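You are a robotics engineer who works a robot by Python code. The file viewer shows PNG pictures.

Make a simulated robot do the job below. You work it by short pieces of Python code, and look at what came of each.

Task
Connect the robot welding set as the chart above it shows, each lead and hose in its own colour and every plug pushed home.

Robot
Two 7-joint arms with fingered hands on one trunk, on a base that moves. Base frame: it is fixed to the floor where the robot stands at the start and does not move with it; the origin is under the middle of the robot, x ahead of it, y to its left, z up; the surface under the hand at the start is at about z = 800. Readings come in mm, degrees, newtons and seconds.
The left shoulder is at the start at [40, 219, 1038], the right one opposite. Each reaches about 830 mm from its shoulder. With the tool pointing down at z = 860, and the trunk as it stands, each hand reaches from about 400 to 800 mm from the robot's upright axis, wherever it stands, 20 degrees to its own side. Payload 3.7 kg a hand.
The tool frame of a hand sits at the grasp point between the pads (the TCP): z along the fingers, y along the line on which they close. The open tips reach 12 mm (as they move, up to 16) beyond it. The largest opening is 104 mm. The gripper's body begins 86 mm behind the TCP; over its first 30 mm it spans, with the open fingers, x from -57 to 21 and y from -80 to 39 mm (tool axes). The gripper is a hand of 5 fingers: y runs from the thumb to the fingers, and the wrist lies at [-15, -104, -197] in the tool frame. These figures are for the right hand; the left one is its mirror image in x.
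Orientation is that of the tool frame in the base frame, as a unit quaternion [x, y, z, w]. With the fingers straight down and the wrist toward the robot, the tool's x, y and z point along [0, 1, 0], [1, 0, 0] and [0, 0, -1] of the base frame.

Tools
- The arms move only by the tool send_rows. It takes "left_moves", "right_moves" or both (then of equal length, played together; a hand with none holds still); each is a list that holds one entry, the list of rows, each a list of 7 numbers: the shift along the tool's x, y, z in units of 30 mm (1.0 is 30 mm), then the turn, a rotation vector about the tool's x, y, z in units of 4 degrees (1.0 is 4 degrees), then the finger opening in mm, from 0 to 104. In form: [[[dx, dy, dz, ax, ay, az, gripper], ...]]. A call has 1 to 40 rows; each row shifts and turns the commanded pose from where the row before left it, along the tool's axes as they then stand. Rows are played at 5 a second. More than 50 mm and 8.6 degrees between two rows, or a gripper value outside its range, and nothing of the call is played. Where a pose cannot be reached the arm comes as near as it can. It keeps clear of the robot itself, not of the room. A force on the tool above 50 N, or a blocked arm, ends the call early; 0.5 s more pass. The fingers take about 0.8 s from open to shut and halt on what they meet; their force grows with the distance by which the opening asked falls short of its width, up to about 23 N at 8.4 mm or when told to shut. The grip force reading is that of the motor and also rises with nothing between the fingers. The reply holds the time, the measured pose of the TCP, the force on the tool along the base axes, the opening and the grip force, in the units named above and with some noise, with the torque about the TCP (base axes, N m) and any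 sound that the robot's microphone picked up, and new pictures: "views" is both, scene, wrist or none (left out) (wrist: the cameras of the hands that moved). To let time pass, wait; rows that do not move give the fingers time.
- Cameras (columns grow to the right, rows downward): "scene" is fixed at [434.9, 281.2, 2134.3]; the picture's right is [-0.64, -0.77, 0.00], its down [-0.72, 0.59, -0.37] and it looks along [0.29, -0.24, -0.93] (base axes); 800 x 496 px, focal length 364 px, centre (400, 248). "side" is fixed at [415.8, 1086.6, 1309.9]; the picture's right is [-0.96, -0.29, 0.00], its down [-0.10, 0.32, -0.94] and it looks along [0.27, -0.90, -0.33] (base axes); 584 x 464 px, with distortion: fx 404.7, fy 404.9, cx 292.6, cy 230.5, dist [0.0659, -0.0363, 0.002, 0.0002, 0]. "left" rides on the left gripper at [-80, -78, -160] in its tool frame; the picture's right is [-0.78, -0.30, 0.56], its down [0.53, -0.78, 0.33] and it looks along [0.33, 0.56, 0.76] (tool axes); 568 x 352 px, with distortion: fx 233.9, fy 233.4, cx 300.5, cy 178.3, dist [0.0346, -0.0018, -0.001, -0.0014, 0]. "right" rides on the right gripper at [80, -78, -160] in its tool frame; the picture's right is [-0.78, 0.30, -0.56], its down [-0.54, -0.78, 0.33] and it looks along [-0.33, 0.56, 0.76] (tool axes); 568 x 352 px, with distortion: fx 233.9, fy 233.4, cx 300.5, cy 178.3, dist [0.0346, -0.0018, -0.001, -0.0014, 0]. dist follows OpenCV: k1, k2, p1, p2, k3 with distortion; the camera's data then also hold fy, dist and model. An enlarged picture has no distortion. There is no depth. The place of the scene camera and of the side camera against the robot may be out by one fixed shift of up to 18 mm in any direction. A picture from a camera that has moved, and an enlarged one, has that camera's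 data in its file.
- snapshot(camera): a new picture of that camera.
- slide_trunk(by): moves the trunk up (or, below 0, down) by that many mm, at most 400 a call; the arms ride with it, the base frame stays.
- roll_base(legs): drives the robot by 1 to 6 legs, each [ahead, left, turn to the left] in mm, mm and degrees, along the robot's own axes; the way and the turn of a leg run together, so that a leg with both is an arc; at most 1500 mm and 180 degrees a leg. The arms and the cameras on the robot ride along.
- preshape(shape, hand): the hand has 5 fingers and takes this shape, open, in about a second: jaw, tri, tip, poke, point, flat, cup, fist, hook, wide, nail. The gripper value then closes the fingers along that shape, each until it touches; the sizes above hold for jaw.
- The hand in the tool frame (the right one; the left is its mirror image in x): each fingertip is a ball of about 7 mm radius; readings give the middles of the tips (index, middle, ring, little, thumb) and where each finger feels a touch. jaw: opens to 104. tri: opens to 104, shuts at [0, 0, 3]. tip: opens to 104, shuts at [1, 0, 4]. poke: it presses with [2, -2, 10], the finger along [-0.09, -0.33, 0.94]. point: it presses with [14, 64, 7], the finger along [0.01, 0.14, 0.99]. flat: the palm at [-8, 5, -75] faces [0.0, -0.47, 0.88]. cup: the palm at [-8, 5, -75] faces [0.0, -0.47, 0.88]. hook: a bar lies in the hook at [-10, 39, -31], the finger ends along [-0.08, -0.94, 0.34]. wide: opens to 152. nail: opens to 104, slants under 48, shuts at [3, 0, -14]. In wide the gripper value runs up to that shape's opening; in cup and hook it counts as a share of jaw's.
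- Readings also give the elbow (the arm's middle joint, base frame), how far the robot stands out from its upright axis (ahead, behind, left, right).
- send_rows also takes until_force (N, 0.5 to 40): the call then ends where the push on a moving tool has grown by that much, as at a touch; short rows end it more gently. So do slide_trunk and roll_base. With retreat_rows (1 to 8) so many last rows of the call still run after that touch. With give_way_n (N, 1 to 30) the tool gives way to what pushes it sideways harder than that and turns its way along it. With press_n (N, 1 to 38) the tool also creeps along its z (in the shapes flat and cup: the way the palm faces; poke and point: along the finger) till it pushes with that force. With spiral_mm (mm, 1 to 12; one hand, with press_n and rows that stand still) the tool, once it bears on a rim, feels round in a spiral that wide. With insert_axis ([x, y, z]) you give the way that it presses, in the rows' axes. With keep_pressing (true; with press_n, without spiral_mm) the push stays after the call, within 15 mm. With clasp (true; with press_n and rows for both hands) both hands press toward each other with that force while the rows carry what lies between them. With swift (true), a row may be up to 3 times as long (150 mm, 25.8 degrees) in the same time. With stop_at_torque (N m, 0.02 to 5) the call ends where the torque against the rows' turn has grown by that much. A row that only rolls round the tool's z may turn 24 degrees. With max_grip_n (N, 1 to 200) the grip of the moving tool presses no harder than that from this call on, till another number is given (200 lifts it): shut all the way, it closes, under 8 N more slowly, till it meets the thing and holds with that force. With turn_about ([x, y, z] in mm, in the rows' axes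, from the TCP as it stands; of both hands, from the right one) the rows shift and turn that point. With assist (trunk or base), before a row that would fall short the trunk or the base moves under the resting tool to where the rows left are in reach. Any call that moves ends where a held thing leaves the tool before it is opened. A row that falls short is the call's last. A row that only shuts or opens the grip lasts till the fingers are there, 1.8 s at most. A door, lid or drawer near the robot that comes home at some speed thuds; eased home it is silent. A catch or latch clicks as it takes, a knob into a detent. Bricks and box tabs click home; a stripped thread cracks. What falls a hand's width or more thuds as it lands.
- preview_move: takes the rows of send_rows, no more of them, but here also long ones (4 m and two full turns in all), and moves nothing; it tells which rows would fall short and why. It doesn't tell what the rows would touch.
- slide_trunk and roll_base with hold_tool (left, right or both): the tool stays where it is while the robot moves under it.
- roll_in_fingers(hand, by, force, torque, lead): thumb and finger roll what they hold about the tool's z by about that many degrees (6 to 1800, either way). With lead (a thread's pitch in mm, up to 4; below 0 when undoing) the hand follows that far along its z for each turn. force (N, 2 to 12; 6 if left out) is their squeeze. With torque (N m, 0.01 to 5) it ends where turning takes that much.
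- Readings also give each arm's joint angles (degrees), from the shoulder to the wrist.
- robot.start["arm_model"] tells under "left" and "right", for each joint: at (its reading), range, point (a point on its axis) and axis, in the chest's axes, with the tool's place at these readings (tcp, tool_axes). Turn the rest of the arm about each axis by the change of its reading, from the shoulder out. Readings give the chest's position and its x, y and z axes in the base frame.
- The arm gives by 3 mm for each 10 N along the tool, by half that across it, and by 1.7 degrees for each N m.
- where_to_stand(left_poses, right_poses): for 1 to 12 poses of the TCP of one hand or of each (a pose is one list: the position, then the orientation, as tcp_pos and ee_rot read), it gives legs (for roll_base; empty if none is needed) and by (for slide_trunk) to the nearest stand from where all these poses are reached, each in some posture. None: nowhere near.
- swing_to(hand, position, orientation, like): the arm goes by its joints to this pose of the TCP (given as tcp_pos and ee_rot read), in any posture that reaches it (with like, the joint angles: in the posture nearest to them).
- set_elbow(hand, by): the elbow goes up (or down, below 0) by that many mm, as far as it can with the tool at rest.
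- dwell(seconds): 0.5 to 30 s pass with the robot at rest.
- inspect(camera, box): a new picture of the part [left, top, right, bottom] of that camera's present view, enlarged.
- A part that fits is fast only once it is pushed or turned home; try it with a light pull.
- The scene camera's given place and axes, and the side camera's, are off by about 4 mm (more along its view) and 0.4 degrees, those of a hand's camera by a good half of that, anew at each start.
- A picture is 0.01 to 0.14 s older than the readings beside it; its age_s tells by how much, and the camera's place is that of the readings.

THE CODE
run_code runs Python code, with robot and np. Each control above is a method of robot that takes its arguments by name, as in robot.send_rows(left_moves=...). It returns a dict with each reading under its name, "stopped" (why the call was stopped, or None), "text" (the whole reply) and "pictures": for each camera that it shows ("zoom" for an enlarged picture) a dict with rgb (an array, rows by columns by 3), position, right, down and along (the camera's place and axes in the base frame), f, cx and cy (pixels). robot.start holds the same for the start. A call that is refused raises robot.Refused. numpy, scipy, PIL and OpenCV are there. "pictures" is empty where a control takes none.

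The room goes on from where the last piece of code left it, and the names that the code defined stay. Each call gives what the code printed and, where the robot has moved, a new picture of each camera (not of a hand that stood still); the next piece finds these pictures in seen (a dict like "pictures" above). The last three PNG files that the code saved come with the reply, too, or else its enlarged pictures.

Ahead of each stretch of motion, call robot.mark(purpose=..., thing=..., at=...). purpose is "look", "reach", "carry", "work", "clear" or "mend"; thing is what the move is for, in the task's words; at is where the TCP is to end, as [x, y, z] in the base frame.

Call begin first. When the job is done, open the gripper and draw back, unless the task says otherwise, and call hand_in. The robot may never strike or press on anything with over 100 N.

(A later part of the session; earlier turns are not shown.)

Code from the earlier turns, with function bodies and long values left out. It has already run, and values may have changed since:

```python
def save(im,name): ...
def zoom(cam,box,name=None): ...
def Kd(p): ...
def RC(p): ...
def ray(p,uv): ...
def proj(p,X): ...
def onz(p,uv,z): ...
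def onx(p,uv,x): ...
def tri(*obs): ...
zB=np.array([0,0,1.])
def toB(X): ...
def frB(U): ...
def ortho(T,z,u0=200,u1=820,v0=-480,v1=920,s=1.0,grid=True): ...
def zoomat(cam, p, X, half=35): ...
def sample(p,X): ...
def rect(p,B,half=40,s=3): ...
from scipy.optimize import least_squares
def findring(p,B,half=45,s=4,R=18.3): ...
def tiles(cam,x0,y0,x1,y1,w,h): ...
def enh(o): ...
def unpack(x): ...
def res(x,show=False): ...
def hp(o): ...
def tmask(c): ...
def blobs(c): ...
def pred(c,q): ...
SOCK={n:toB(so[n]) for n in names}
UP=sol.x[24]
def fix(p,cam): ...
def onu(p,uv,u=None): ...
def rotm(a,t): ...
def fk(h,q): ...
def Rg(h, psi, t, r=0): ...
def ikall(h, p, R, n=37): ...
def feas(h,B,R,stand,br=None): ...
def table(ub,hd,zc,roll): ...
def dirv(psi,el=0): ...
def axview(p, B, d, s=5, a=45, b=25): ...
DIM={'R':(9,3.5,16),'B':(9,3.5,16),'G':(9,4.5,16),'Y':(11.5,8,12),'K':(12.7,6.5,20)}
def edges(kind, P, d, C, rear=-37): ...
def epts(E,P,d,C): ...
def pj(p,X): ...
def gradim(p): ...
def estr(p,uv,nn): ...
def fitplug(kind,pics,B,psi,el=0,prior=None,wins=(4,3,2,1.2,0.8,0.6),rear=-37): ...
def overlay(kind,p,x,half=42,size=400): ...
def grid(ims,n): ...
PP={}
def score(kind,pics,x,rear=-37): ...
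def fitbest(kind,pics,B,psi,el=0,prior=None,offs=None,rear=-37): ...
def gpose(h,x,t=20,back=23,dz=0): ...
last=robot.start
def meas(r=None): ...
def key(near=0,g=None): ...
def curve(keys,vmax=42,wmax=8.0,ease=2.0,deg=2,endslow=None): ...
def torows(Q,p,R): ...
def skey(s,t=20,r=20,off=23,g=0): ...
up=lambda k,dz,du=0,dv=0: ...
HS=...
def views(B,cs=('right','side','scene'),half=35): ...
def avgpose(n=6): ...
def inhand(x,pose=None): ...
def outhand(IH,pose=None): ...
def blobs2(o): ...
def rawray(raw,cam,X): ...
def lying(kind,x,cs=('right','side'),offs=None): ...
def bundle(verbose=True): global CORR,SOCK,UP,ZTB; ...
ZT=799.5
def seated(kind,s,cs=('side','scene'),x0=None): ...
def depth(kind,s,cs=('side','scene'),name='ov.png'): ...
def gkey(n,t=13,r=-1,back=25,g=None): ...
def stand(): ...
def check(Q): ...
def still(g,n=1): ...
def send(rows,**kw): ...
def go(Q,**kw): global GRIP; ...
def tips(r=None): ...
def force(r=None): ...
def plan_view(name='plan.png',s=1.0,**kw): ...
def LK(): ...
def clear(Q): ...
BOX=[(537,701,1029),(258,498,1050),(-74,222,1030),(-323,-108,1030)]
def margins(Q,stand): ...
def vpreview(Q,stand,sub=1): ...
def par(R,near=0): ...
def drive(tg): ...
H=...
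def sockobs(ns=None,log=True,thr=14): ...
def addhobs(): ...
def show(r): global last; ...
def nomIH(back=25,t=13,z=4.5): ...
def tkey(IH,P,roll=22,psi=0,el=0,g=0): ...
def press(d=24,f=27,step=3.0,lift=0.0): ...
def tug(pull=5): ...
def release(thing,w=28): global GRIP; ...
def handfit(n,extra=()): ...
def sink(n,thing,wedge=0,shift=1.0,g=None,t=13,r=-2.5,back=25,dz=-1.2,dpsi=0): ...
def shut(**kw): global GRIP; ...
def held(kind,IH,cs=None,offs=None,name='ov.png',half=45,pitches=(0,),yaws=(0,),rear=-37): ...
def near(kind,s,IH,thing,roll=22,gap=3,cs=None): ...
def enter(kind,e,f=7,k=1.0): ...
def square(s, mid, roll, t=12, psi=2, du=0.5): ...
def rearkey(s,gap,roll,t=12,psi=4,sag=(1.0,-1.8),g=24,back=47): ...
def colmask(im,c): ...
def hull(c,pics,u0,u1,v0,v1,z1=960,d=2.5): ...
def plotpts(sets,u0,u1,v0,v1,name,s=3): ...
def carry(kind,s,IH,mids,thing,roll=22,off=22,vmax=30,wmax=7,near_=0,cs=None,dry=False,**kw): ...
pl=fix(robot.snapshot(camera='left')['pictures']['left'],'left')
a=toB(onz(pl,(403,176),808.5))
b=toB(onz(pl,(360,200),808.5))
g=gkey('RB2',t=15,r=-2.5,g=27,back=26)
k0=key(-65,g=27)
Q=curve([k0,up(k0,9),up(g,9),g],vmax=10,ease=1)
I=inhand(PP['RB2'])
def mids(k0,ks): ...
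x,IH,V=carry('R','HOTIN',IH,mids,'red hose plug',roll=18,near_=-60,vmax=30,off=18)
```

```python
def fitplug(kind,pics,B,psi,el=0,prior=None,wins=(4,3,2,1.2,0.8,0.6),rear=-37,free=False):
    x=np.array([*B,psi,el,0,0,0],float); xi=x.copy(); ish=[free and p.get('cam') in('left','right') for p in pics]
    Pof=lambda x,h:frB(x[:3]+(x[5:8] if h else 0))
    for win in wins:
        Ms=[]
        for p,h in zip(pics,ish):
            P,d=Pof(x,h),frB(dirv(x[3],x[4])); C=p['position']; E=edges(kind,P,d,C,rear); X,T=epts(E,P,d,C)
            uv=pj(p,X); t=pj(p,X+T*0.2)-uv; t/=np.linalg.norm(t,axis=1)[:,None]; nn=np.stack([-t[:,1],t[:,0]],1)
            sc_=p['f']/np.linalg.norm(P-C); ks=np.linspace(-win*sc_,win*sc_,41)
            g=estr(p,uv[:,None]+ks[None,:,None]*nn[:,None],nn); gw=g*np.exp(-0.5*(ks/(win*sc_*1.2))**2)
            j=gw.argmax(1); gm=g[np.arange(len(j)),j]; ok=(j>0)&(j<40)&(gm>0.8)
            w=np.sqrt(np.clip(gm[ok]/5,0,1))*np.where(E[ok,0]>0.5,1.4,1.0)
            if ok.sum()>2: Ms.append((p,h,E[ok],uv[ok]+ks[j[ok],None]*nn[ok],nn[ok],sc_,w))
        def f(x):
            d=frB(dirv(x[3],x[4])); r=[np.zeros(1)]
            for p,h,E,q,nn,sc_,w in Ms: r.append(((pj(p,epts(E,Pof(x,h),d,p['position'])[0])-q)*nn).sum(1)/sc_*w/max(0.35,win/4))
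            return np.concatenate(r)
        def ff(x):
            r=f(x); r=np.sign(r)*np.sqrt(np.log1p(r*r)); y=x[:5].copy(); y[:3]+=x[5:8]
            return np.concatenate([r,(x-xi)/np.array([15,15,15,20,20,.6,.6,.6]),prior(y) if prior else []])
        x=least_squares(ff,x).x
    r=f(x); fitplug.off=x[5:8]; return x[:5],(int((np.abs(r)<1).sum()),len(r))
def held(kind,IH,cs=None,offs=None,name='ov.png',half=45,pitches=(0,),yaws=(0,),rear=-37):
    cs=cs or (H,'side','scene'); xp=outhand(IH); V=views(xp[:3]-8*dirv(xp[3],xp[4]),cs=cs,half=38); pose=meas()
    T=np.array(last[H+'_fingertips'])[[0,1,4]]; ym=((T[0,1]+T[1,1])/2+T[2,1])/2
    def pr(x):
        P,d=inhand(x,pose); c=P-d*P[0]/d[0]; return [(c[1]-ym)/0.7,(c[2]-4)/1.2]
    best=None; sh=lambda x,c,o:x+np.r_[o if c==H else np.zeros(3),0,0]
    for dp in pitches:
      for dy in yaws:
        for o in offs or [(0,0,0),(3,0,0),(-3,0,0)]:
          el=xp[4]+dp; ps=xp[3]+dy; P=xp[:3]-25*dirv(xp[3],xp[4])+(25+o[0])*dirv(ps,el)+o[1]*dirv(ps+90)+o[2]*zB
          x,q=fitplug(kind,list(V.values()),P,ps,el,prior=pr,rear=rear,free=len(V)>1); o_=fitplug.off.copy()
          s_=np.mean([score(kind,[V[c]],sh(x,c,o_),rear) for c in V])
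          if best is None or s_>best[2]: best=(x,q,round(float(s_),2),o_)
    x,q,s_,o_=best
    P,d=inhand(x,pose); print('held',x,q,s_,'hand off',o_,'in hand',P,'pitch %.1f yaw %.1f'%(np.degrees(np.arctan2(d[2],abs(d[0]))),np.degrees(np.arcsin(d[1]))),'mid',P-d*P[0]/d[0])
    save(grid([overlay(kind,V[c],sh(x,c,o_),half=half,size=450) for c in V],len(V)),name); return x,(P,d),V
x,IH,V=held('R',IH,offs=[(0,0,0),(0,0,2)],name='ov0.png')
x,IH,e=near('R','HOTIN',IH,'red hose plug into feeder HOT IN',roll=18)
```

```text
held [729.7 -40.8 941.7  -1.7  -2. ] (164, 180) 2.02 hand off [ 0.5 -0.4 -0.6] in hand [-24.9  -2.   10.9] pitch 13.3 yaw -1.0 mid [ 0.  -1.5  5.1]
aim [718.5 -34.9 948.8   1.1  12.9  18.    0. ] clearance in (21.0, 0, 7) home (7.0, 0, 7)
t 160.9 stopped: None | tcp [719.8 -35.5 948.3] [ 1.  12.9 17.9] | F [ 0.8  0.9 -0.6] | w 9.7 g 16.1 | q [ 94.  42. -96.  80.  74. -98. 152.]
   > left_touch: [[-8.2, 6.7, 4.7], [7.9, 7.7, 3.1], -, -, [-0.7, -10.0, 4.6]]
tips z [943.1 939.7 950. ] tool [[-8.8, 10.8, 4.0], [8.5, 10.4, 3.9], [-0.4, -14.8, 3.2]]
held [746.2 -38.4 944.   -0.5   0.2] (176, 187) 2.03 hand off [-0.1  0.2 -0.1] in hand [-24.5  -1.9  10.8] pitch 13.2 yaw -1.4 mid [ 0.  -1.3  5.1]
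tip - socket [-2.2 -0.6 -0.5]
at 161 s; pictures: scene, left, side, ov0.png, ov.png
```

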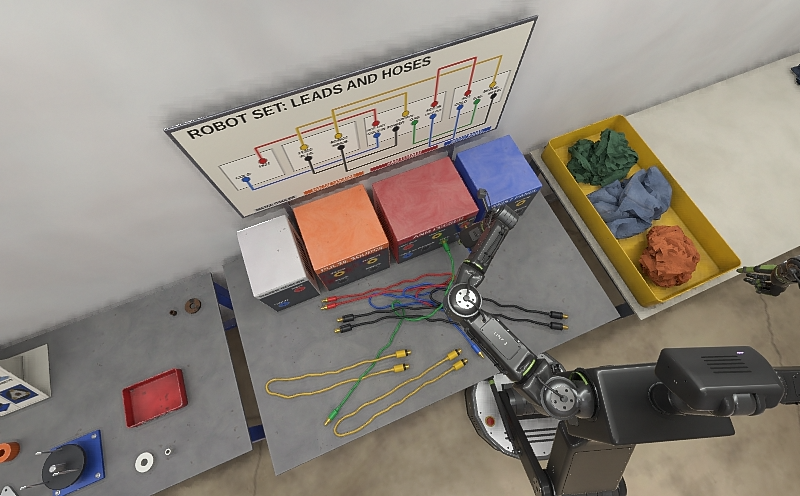

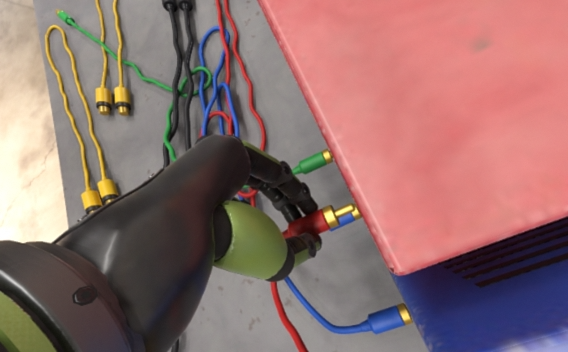

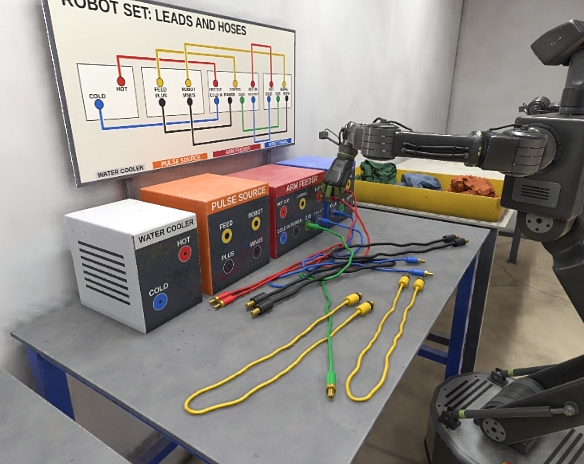

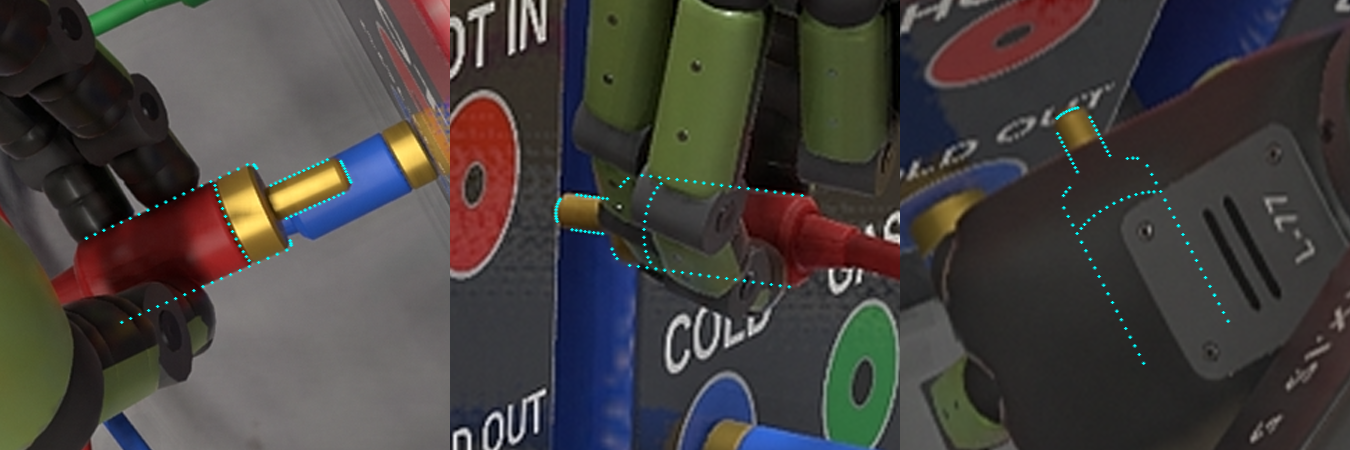

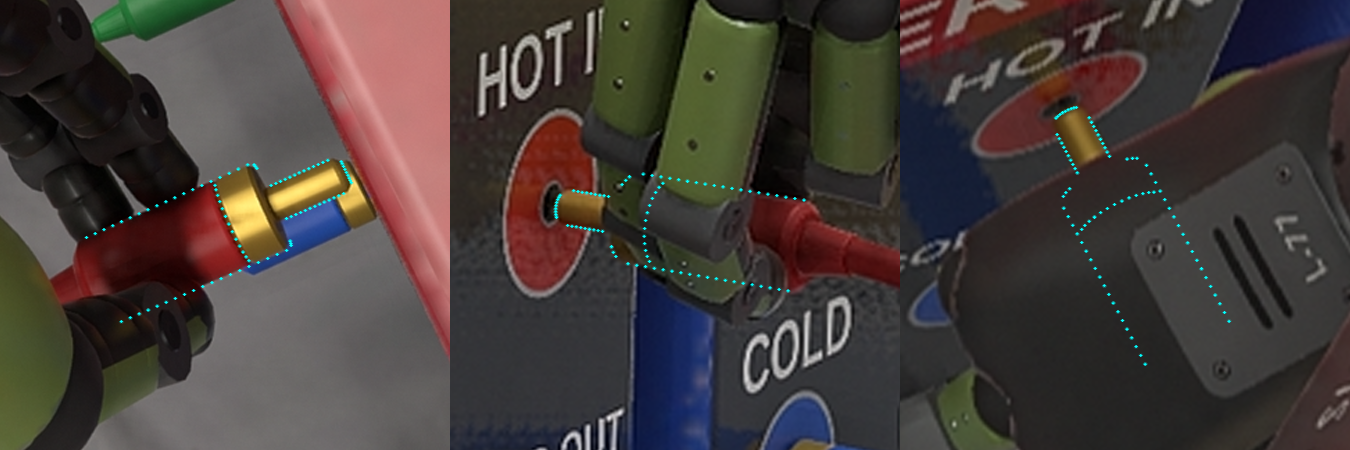

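```python
robot.mark(purpose='work',thing='red hose plug into HOT IN',at=frB(meas()[0]+[18,0,0]).tolist())
r=enter('R',e)
```

```text
t 163.3 stopped: stopped in row 9 (left hand): the force on the tool changed by as much as was asked; the commanded pose now lies on the row's line, as far along as the tool got | tcp [733.8 -34.2 949.7] [ 0.8 12.9 17.9] | F [-3.3  0.6  0.3] | w 8.7 g 23.6 | q [ 94.  41. -95.  75.  74. -98. 149.]
   > left_touch: [[-7.5, 7.0, 5.2], [9.5, 6.8, 3.2], -, -, [2.0, -9.4, 4.4]]
tips z [945.2 940.  951.8] tool [[-9.1, 10.1, 3.6], [10.8, 10.7, 4.4], [0.6, -13.9, 2.2]]
went [14.   1.3  1.4]
at 163 s; pictures: scene, left, side
```

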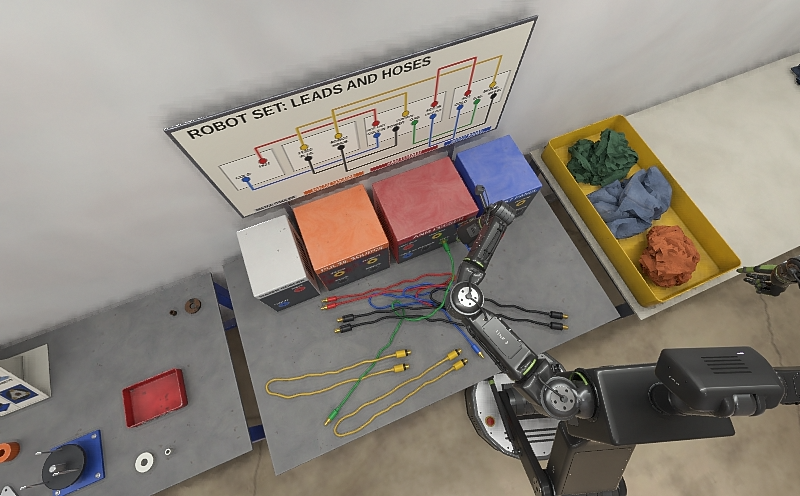

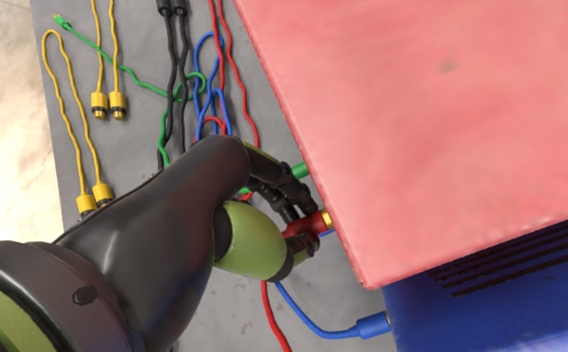

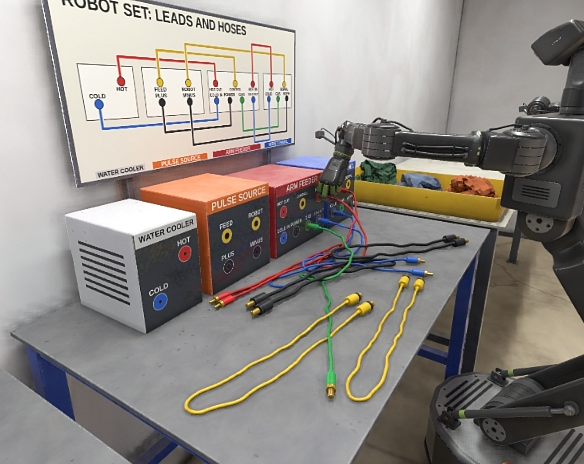

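```python
r=press(d=21,f=27)
print([l for l in r['text'].split('\n') if 'heard' in l or 'sound' in l]); g=depth('R','HOTIN',cs=('side','left'))
```

```text
t 165.1 stopped: None | tcp [747.  -31.9 951.8] [ 1.3 12.3 17.9] | F [-17.5   2.5   4.1] | w 7.8 g 23.1 | q [ 94.  38. -95.  69.  74. -97. 145.]
   > left_touch: [[-6.8, 3.8, 4.9], [7.5, 6.9, 5.1], -, -, [8.5, -10.2, 2.9]]
   > heard: snap
tips z [948.2 944.3 952.7] tool [[-7.7, 8.3, 2.8], [7.7, 11.2, 2.7], [8.0, -15.1, 2.3]]
['heard: snap']
HOTIN gap 10.6 score 1.68
at 165 s; pictures: scene, left, side, ov.png
```

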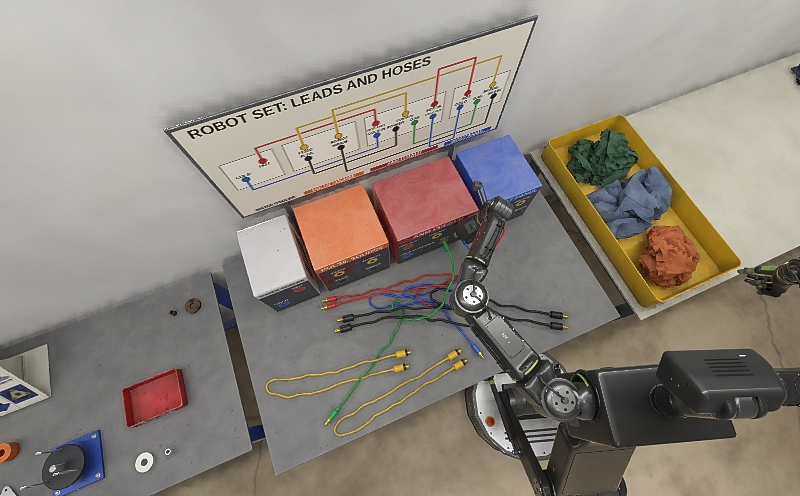

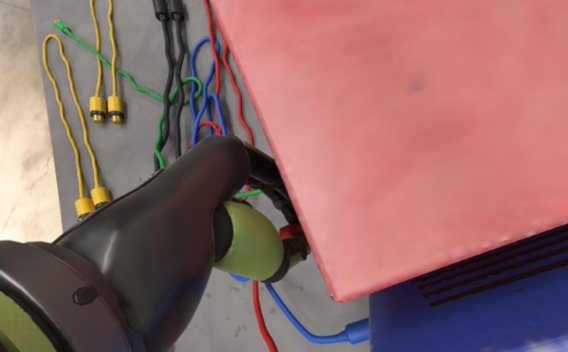

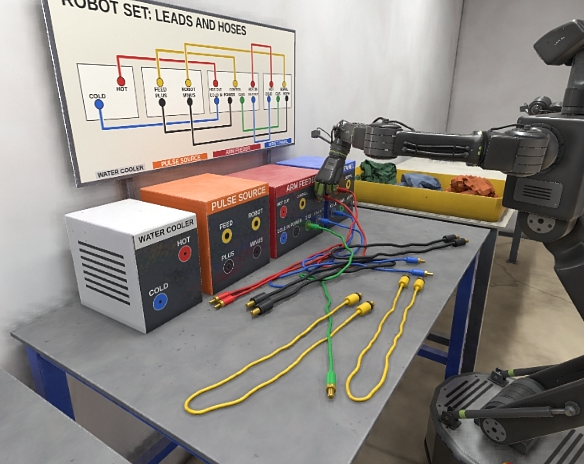

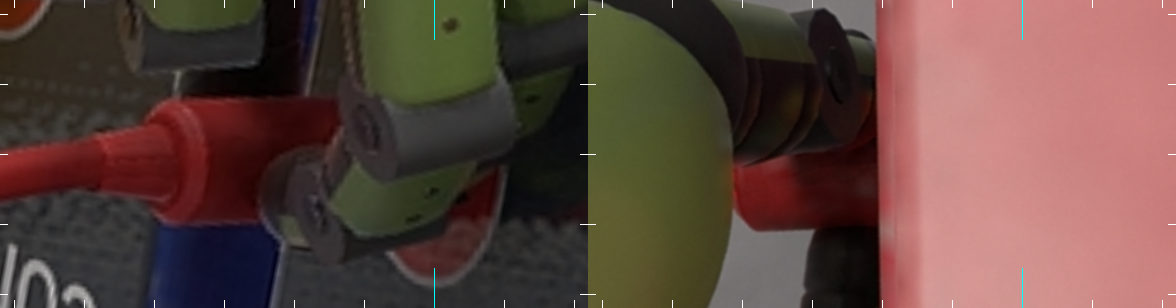

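```python
r=tug(4)
print(force())
```

```text
t 166.0 stopped: None | tcp [744.4 -33.8 951.9] [ 1. 13. 18.] | F [2.9 1.2 3.3] | w 7.3 g 22.6 | q [ 94.  40. -95.  72.  73. -98. 147.]
   > left_touch: [[-8.7, 4.1, 5.0], [7.9, 6.7, 6.2], -, -, [6.0, -9.7, 3.1]]
[2.9 1.2 3.3]
at 166 s; pictures: scene, right, side
```

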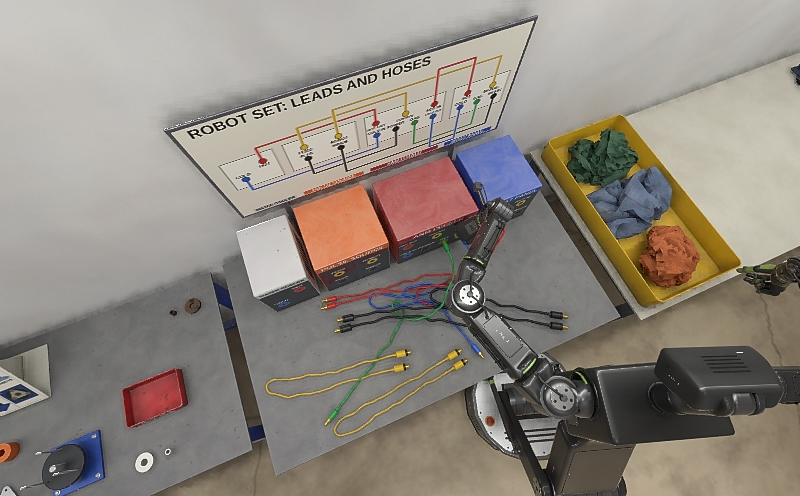

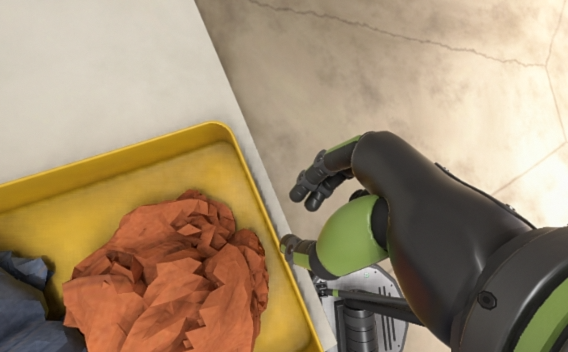

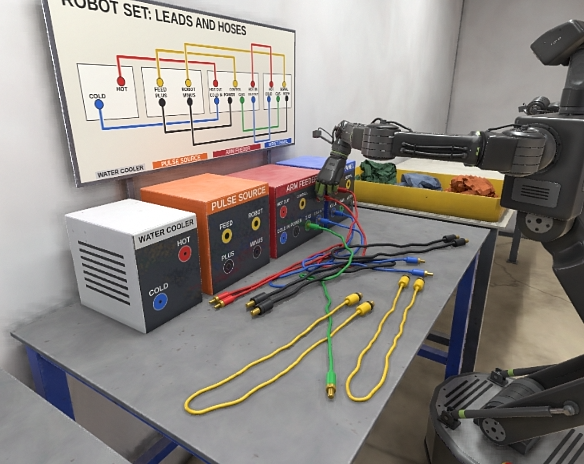

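```python
r=release('red hose plug',26)
print(robot.start['text'] if 'text' in robot.start else '')
T=plan_view('plan.png',s=1.1)
print(HS,BOX,UP); print(PP)
```

```text
t 167.9 stopped: None | tcp [743.1 -32.8 951.7] [ 0.9 13.  17.9] | F [-0.5  0.4  1.1] | w 26.3 g 0.2 | q [ 94.  40. -95.  72.  73. -98. 147.]
   > left_mean force: [0.42, -0.34, 0.04]
time: 0.0
left_tcp_pos: [456.2, 158.6, 1208.3]
left_ee_rot: [0.707, 0.707, 0.0, -0.001]
left_contact_force: [0.4, 0.3, -0.2]
left_ft_torque: [-0.04, -0.03, 0.04]
left_gripper_width: 103.8
left_grasp_force: 0.1
left_shape: jaw
left_fingertips: [[-6.0, 58.3, 3.6], [10.6, 58.9, 4.4], [28.1, 59.7, -0.4], [43.4, 57.1, -19.1], [0.4, -59.1, 2.0]]
left_joint angles: [122.3, 30.4, -61.6, 82.9, 82.1, -115.2, 49.8]
left_elbow: [270.2, 362.3, 1197.7]
right_tcp_pos: [429.0, -238.0, 1222.9]
right_ee_rot: [0.708, 0.706, 0.0, 0.0]
right_contact_force: [0.3, 0.3, -0.2]
right_ft_torque: [0.02, -0.01, 0.0]
right_gripper_width: 103.7
right_grasp_force: 0.0
right_shape: jaw
right_fingertips: [[6.9, 57.9, 2.7], [-11.3, 58.7, 4.4], [-27.6, 58.9, -0.2], [-43.4, 57.1, -19.8], [0.2, -59.0, 1.0]]
right_joint angles: [127.8, 41.9, -65.3, 84.5, -92.0, 115.2, -137.6]
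right_elbow: [231.7, -418.0, 1199.3]
trunk travel left (down, up): [-275.0, 196.0]
robot x, y, heading: [-0.8, -5.2, -0.1]
stands out: [532.0, 409.0, 442.0, 495.0]
chest position: [1.5, -0.2, 1036.8]
chest axes: [[1.0, 0.0, -0.0014], [0.0, 1.0, 0.0004], [0.0014, -0.0004, 1.0]]
[((85, -86, -171), 21), ((40, -80, -165), 10), ((-15, -104, -197), 65), ((-15, -70, -153), 40), ((-15, -35, -105), 38), ((10, 25, -70), 14), ((-45, 25, -70), 14), ((12, 36, -40), 10), ((0, -40, -45), 13), ((0, -45, -85), 22)] [(537, 701, 1029), (258, 498, 1050), (-74, 222, 1030), (-323, -108, 1030)] 764.4109835321306
{'RA1': array([733.4, 519.3, 808.5,  82.1,  -1.3]), 'RA2': array([706.7, 512. , 808.5,  76.9,  -3.5]), 'KA1': array([646.1, 526.9, 812.2,  64.5,  -0.4]), 'KA2': array([607.3, 538.4, 812.2,  61.8,  -0.2]), 'G1': array([710.2,  19.2, 810.5, -39. , -12.5]), 'G2': array([344.3, 664. , 808.5, 115.5,   0.2]), 'YA1': array([ 434.5,  347. ,  811. , -107.1,   -3.2]), 'YA2': array([408.3, 350.2, 811. , -97.9,  -0.6]), 'YB1': array([382. , 154.7, 811. , -83.6,   0.4]), 'YB2': array([344.3, 150.2, 811. , -83.5,   1.1]), 'BA1': array([ 381.7,   26.4,  808.5, -127.6,   -4.6]), 'BA2': array([ 327.1,   70.6,  808.5, -135.3,   -1.6]), 'RB1': array([ 695.6, -109.3,  808.4,  -70. ,   -1.2]), 'RB2': array([ 584.6, -213.3,  808.4,  -60. ,   -0.9]), 'BB1': array([ 500.5, -277.6,  808.5, -106.9,   -1.3]), 'BB2': array([ 476.3, -242.1,  808.5, -103.2,   -0.4]), 'KB1': array([ 351.4, -251.6,  812.2, -119.4,    0.4]), 'KB2': array([ 319.5, -228.6,  812.2, -119.3,   -0. ])}
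at 168 s; pictures: scene, left, side, plan.png
```

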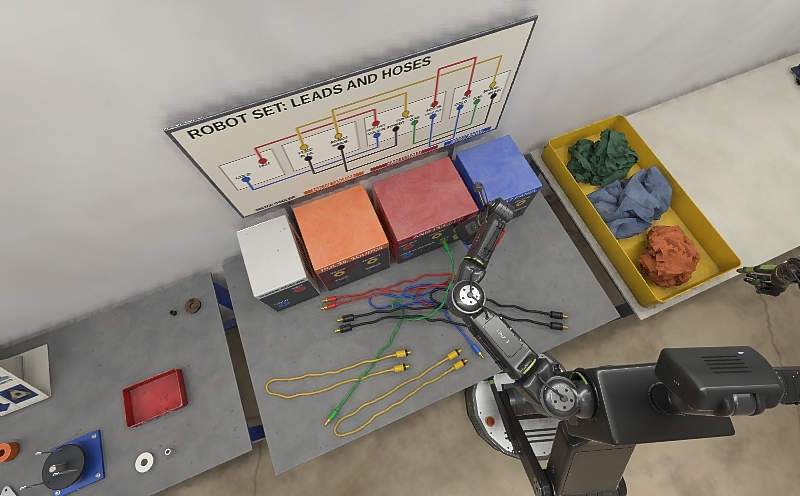

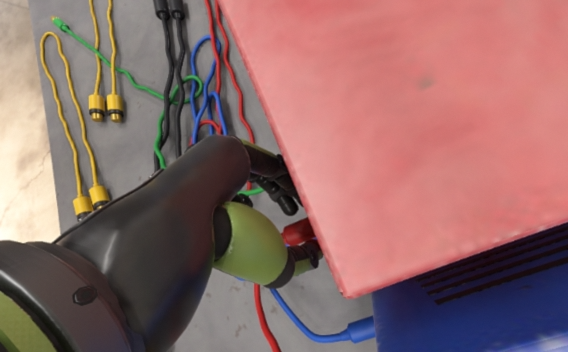

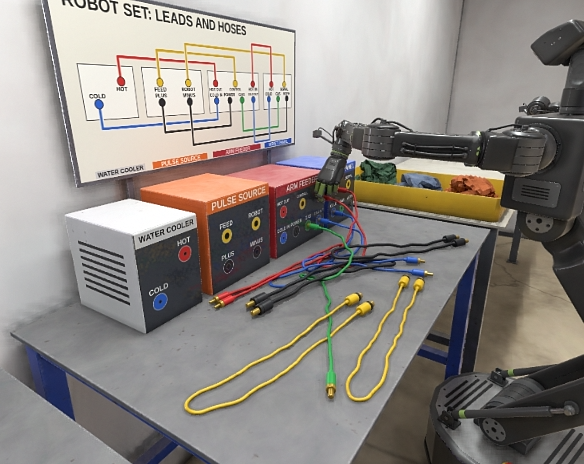

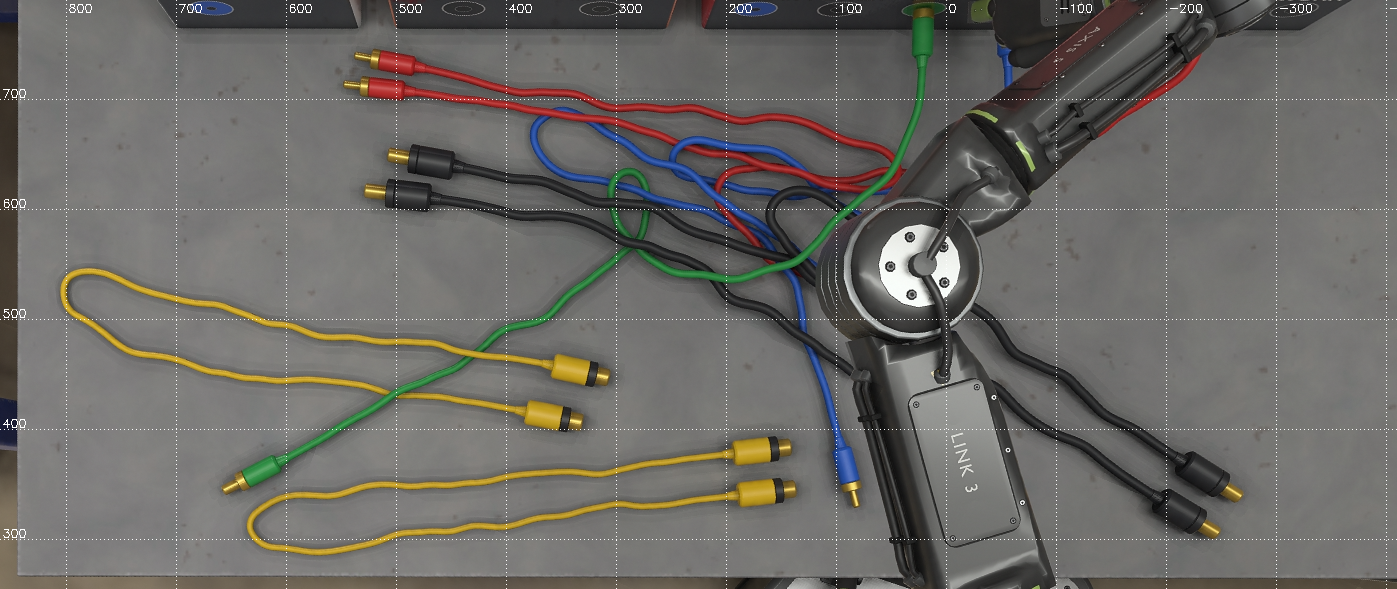

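```python
k0=key(0,g=26); p,R=meas(); s0=stand()
pk=rotm(zB,np.radians(s0[2]))@[456,159,0]+[s0[0],s0[1],s0[3]+165]
kp=np.array([*pk,s0[2]-80,0,0,26]); a=k0.copy(); a[:3]-=R[:,2]*45; b=k0.copy(); b[:3]=[690,-55,1120]; b[3]=-20; b[5]=10
Q=curve([k0,a,b,kp],vmax=42,wmax=8); ok=check(Q); print(kp)
if ok:
    robot.mark(purpose='clear',thing='red hose plug',at=frB(kp[:3]).tolist()); r=go(Q)
    g=depth('R','HOTIN')
    T=plan_view('plan.png',s=1.1)
    save(ortho(T,ZT+8,u0=440,u1=780,v0=-120,v1=420,s=2.6),'tangle.png')
```

```text
17 rows; clear (11.7, 0, 7) margin 18 [23, 22, 19, 21, 22, 22, 20, 18, 19] | every row is in reach
[ 558.1 -142.1 1320.   -98.3    0.     0.    26. ]
t 171.7 stopped: None | tcp [ 557.8 -141.3 1317.4] [-98.3   0.1   0.3] | F [-0.3  0.   0.6] | w 26.3 g 0.0 | q [ 141.   33.  -92.   84.   98. -102.   59.]
HOTIN gap 0.8 score 3.21
at 172 s; pictures: scene, left, side, ov.png, plan.png, tangle.png
```

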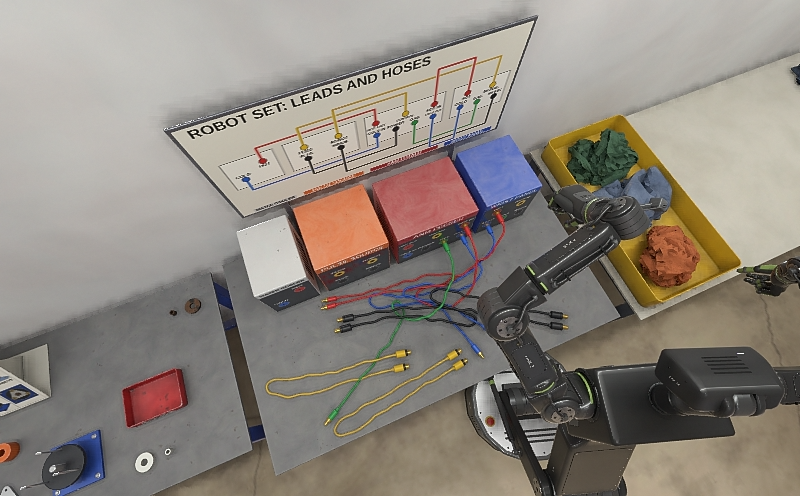

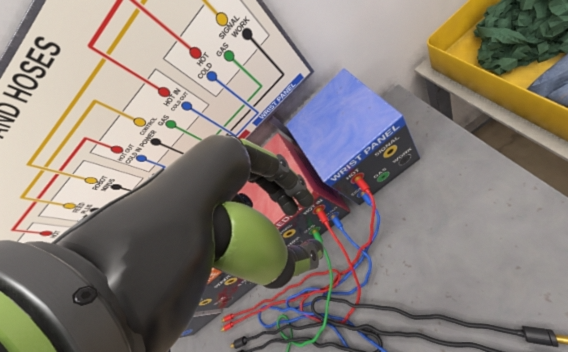

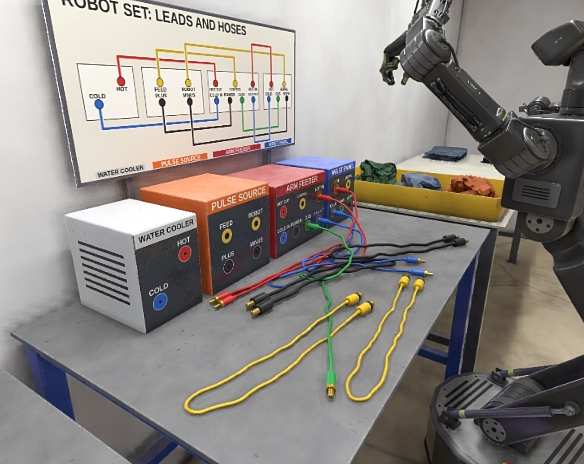

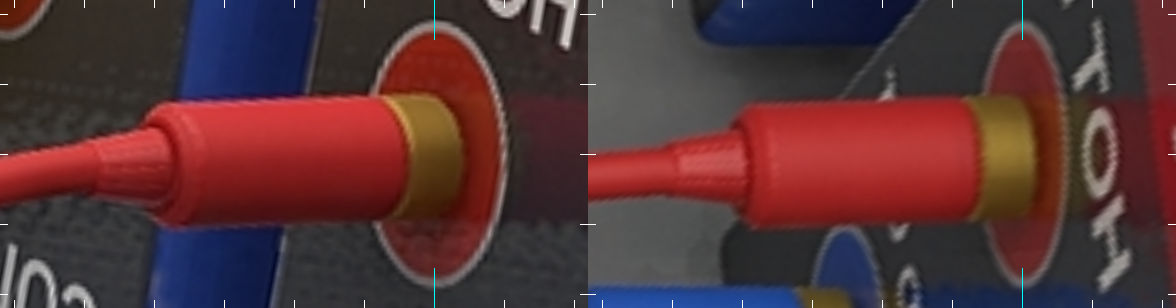

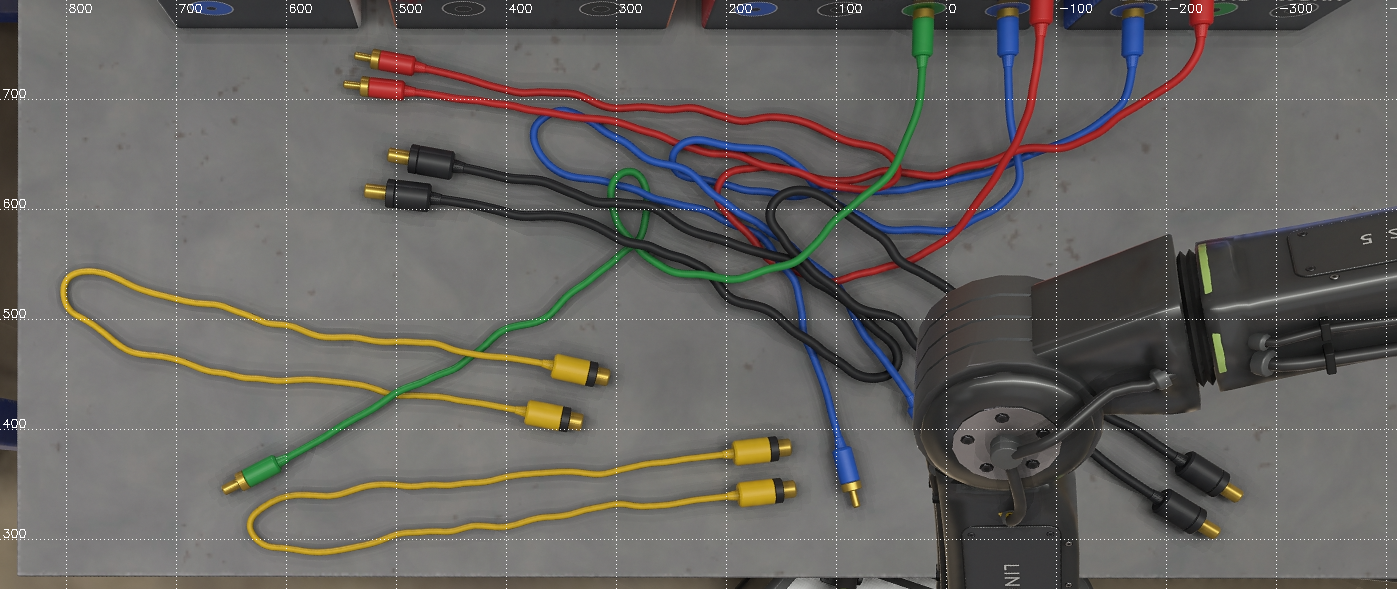

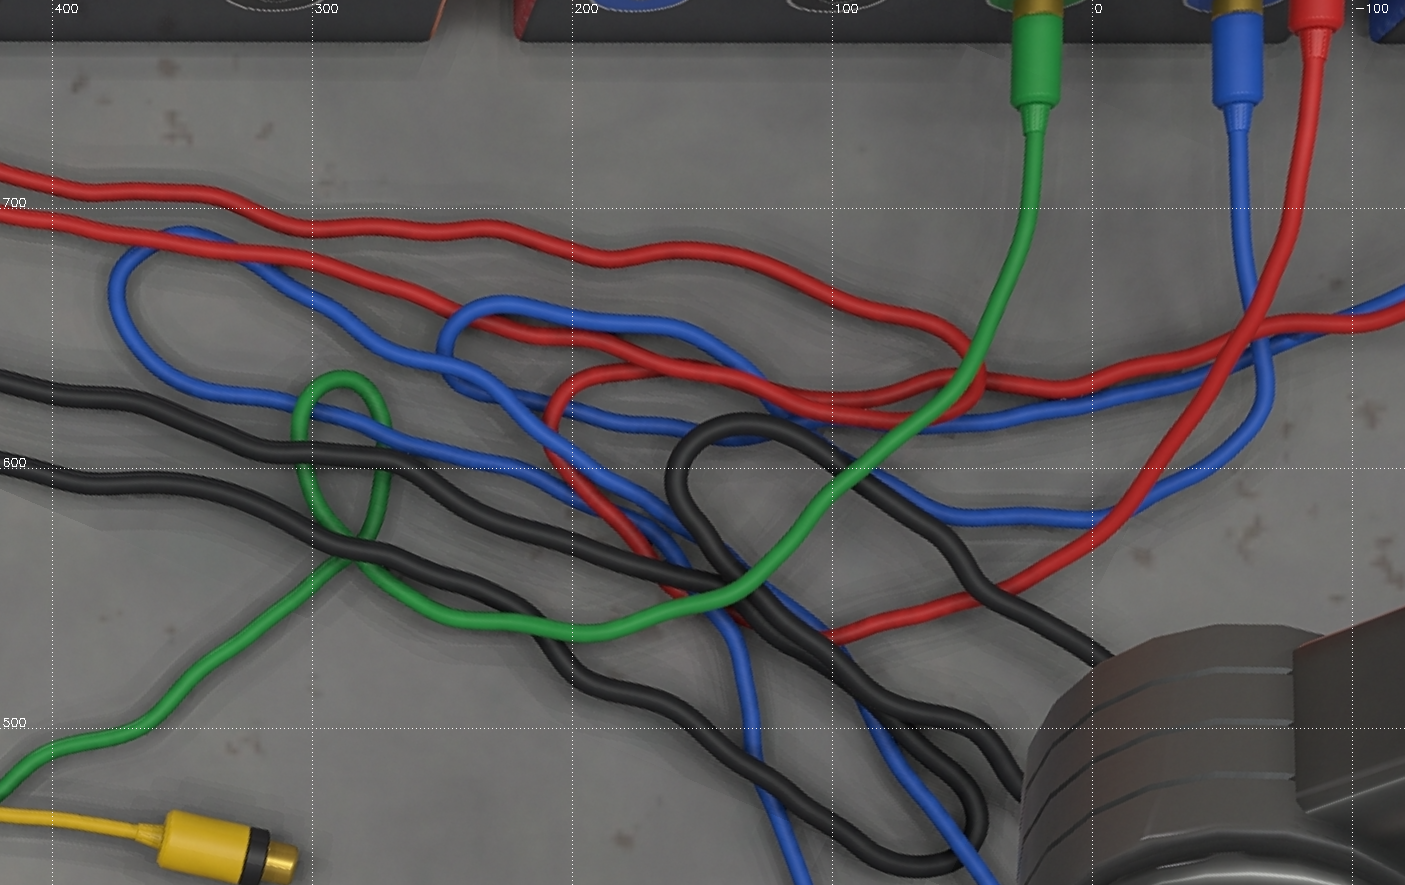

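```python
H='right'; GRIP=28
guess={'RA1':(736,513,80),'RA2':(712,525,84),'KA1':(647,488,80),'KA2':(615,508,83),'G2':(355,640,117),'YA1':(451,317,-103),'YA2':(408,342,-100),'YB1':(383,152,-84),'YB2':(344,148,-84),'BA2':(347,85,-167),'KB1':(348,-250,-122),'KB2':(315,-230,-120)}
ims=[]
for n,(u,v,ps) in guess.items():
    x=np.array([u,v,ZT+DIM[n[0]][0],ps,0.]); V=views(x[:3]-10*dirv(x[3]),cs=('scene','side'),half=45)
    xn,q,s_=fitbest(n[0],list(V.values()),x[:3],x[3],prior=lambda y:[(y[2]-ZT-DIM[n[0]][0])/1.0,y[4]/3]); print(n,xn,q,s_); PP[n]=xn
    ims+= [overlay(n[0],V[c],xn,half=50,size=230) for c in V]
save(grid(ims,6),'ov.png')
```

```text
RA1 [737.2 522.2 807.8  79.3  -0. ] (177, 183) 2.91
RA2 [712.2 532.1 807.9  83.7   0.1] (175, 183) 2.94
KA1 [645.4 487.  812.5  79.7  -0.4] (188, 191) 2.58
KA2 [614.  508.  812.6  83.1  -0.5] (185, 190) 2.55
G2 [351.6 643.1 807.4 117.3   1.1] (181, 183) 2.98
YA1 [ 449.4  319.   810.4 -102.4   -2.5] (145, 147) 2.95
YA2 [ 408.3  343.1  810.8 -101.3   -0.2] (147, 149) 2.94
YB1 [382.7 155.  810.2 -83.2  -2.7] (140, 146) 2.98
YB2 [344.9 150.3 811.1 -83.7   1.2] (146, 149) 2.98
BA2 [ 344.7   85.5  808.4 -164.8   -0.4] (184, 185) 2.97
KB1 [ 349.3 -246.7  811.8 -122.4    0.6] (151, 165) 2.44
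KB2 [ 315.8 -226.1  811.8 -121.5   -0.2] (166, 168) 2.36
at 172 s; pictures: ov.png
```

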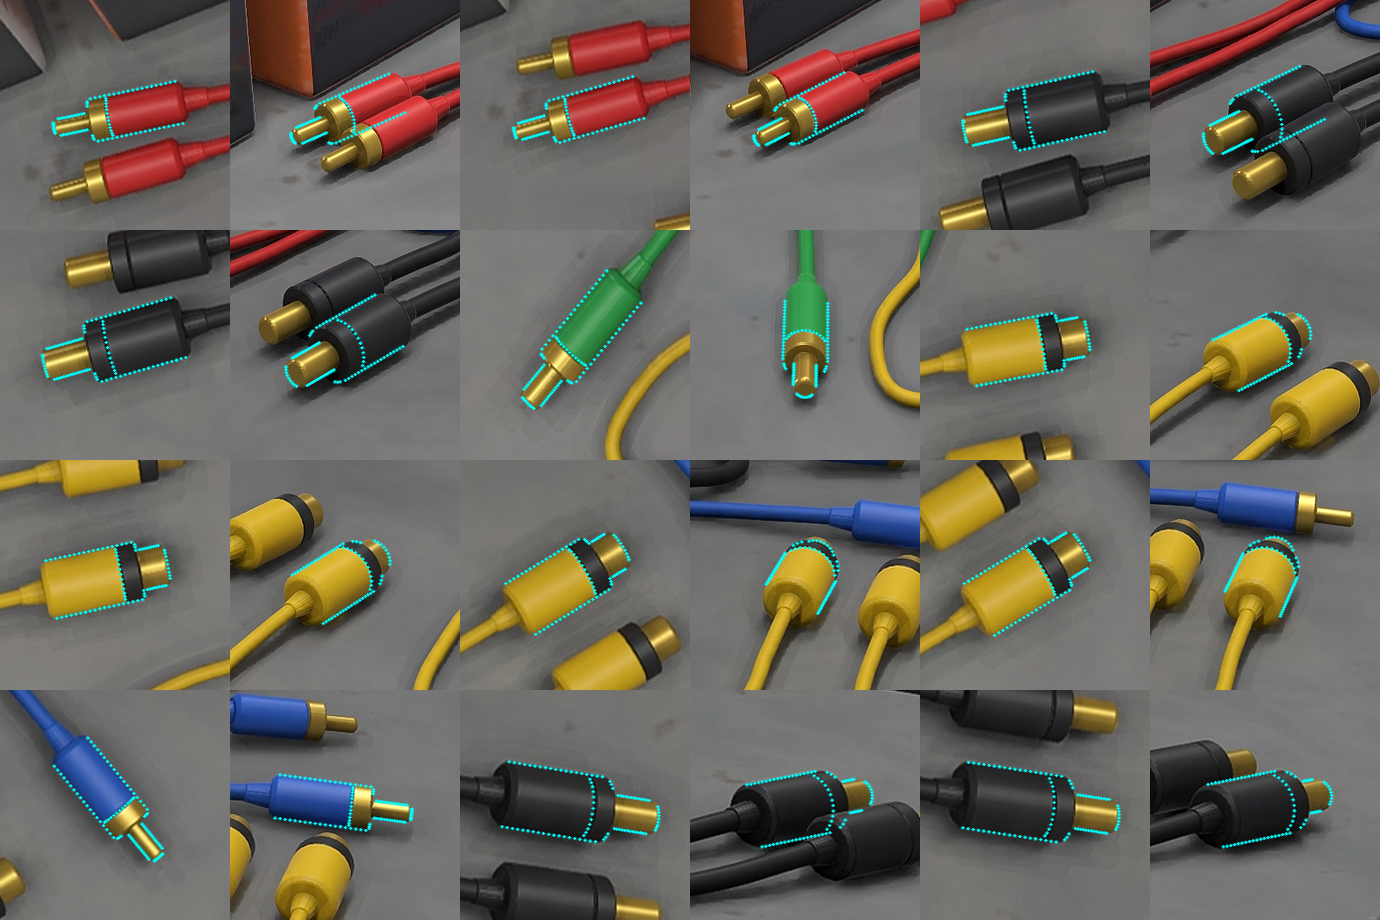

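```python
PP['BA1']=np.array([378,22,808.5,-150,0.])
def skey(s,roll=20,t=13,back=25): return np.array([*(SOCK[s]+[-back,0,2]),0,t,roll,0])
poses={n:gkey(n) for n in ['KA1','KA2','RA1','RA2','BA1','BA2','G2','YA1','YA2','YB1','YB2','KB1','KB2']}
poses['RA1']=gkey('RA1',r=-15)
for s in SOCK: poses[s]=skey(s,roll=25 if s in('PLUS','MINUS') else 20,t=26 if s in('PLUS','MINUS') else 13)
names=list(poses); print('       ',' '.join('%6s'%n[:6] for n in names))
for st in [(85,250,30),(90,350,30),(90,400,25),(90,400,35),(90,450,25),(90,450,35),(110,450,30),(90,500,25),(110,500,20),(130,450,30)]:
    m=margins([poses[n] for n in names],(*st,1152)); print(st,' '.join('%6d'%a for a in m))
for n in ['RA1','RA2','KA1']:
    for r_ in (-2.5,-10,-15,-20,-25): print(n,r_,clear([gkey(n,r=r_)]))
for s in ['POWER','COLDIN','PLUS','MINUS','C_COLD','WORK','W_GAS']:
    print(s,[(t_,r_,clear([skey(s,r_,t_,back=22)])[0]) for t_ in (13,20,26) for r_ in (12,18,25)])
```

```text
KA1    KA2    RA1    RA2    BA1    BA2     G2    YA1    YA2    YB1    YB2    KB1    KB2 C_COLD  C_HOT   FEED  ROBOT   PLUS  MINUS HOTOUT CONTRO  HOTIN COLDIN  POWER    GAS COLDOU  W_HOT SIGNAL W_COLD  W_GAS   WORK
(85, 250, 30)     31     29     24     33     22     11     15     37     40     24     17     33     31     -1     -1     24     24     32     33     25     25     35     32     30     30     37     41     46     45     50     48
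(90, 350, 30)     22     24     16     27     32     20     20     36     38     14      8     38     36     -1     -1     25     22     34     35     24     35     40     32     32     32     47     46     14     53     41     -1
(90, 400, 25)     21     21     15     26     40     27     18     33     36     16      9     38     39     -1     17     25     24     35     36     27     30     39     34     34     36     44     37     -1     45     -1     -1
(90, 400, 35)     18     16     11     24     31     26     17     33     28     10      4     42     42     -1     24     24     20     31     33     36     39     40     32     46     48     47     45     -1     49     -1     -1
(90, 450, 25)     17     16     10     24     39     34     13     33     31     16      9     28     41     -1     25     26     27     32     34     24     34     42     32     39     41     44     -1     -1     21     -1     -1
(90, 450, 35)     14     12      7     21     32     32     10     30     24     11      5     29     42     29     24     23     24     33     33     35     40     40     39     45     47     46     16     -1     28     -1     -1
(110, 450, 30)     14     13      7     21     33     29     12     30     24      9      3     34     42     23     25     25     20     31     34     36     40     42     33     47     50     50     31     -1     38     -1     -1
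(90, 500, 25)     14     12      5     22     39     33      7     30     28     17     11     -1     17     23     26     25     24     35     39     28     39     36     37     39     41     48     -1     -1     -1     -1     -1
(110, 500, 20)     14     13      8     22     40     36      9     31     28     16     10     -1     30     15     25     27     28     33     36     26     32     36     34     40     44     47     -1     -1     -1     -1     -1
(130, 450, 30)     13     12      6     19     31     29     12     26     20      6      0     38     46     26     25     25     19     30     33     37     39     42     32     47     47     46     41     -1     46     -1     -1
RA1 -2.5 (-10.0, 0, 7)
RA1 -10 (-6.4, 0, 7)
RA1 -15 (-2.2, 0, 7)
RA1 -20 (2.1, 0, 7)
RA1 -25 (6.6, 0, 7)
RA2 -2.5 (12.3, 0, 7)
RA2 -10 (18.0, 0, 7)
RA2 -15 (22.2, 0, 7)
RA2 -20 (26.5, 0, 7)
RA2 -25 (31.0, 0, 7)
KA1 -2.5 (79.4, 0, 7)
KA1 -10 (85.3, 0, 7)
KA1 -15 (89.4, 0, 7)
KA1 -20 (93.8, 0, 7)
KA1 -25 (98.3, 0, 7)
POWER [(13, 12, 9.1), (13, 18, 9.1), (13, 25, 9.1), (20, 12, 14.0), (20, 18, 14.2), (20, 25, 14.2), (26, 12, 18.5), (26, 18, 18.5), (26, 25, 18.5)]
COLDIN [(13, 12, 9.0), (13, 18, 9.0), (13, 25, 9.0), (20, 12, 13.5), (20, 18, 14.1), (20, 25, 14.1), (26, 12, 18.4), (26, 18, 18.4), (26, 25, 18.4)]
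PLUS [(13, 12, -9.9), (13, 18, -6.3), (13, 25, -4.8), (20, 12, -6.0), (20, 18, -2.4), (20, 25, -1.2), (26, 12, 4.5), (26, 18, 6.9), (26, 25, 7.8)]
MINUS [(13, 12, -9.9), (13, 18, -6.3), (13, 25, -4.8), (20, 12, -6.0), (20, 18, -2.4), (20, 25, -1.2), (26, 12, 4.7), (26, 18, 7.0), (26, 25, 7.9)]
C_COLD [(13, 12, 8.1), (13, 18, 8.1), (13, 25, 8.1), (20, 12, 13.2), (20, 18, 13.2), (20, 25, 13.2), (26, 12, 17.5), (26, 18, 17.5), (26, 25, 17.5)]
WORK [(13, 12, 10.1), (13, 18, 13.2), (13, 25, 14.9), (20, 12, 14.0), (20, 18, 17.6), (20, 25, 18.9), (26, 12, 20.5), (26, 18, 21.6), (26, 25, 22.8)]
W_GAS [(13, 12, 9.7), (13, 18, 9.7), (13, 25, 9.7), (20, 12, 14.0), (20, 18, 14.8), (20, 25, 14.8), (26, 12, 19.2), (26, 18, 19.2), (26, 25, 19.2)]
at 172 s; pictures: none, as the robot has not moved
```

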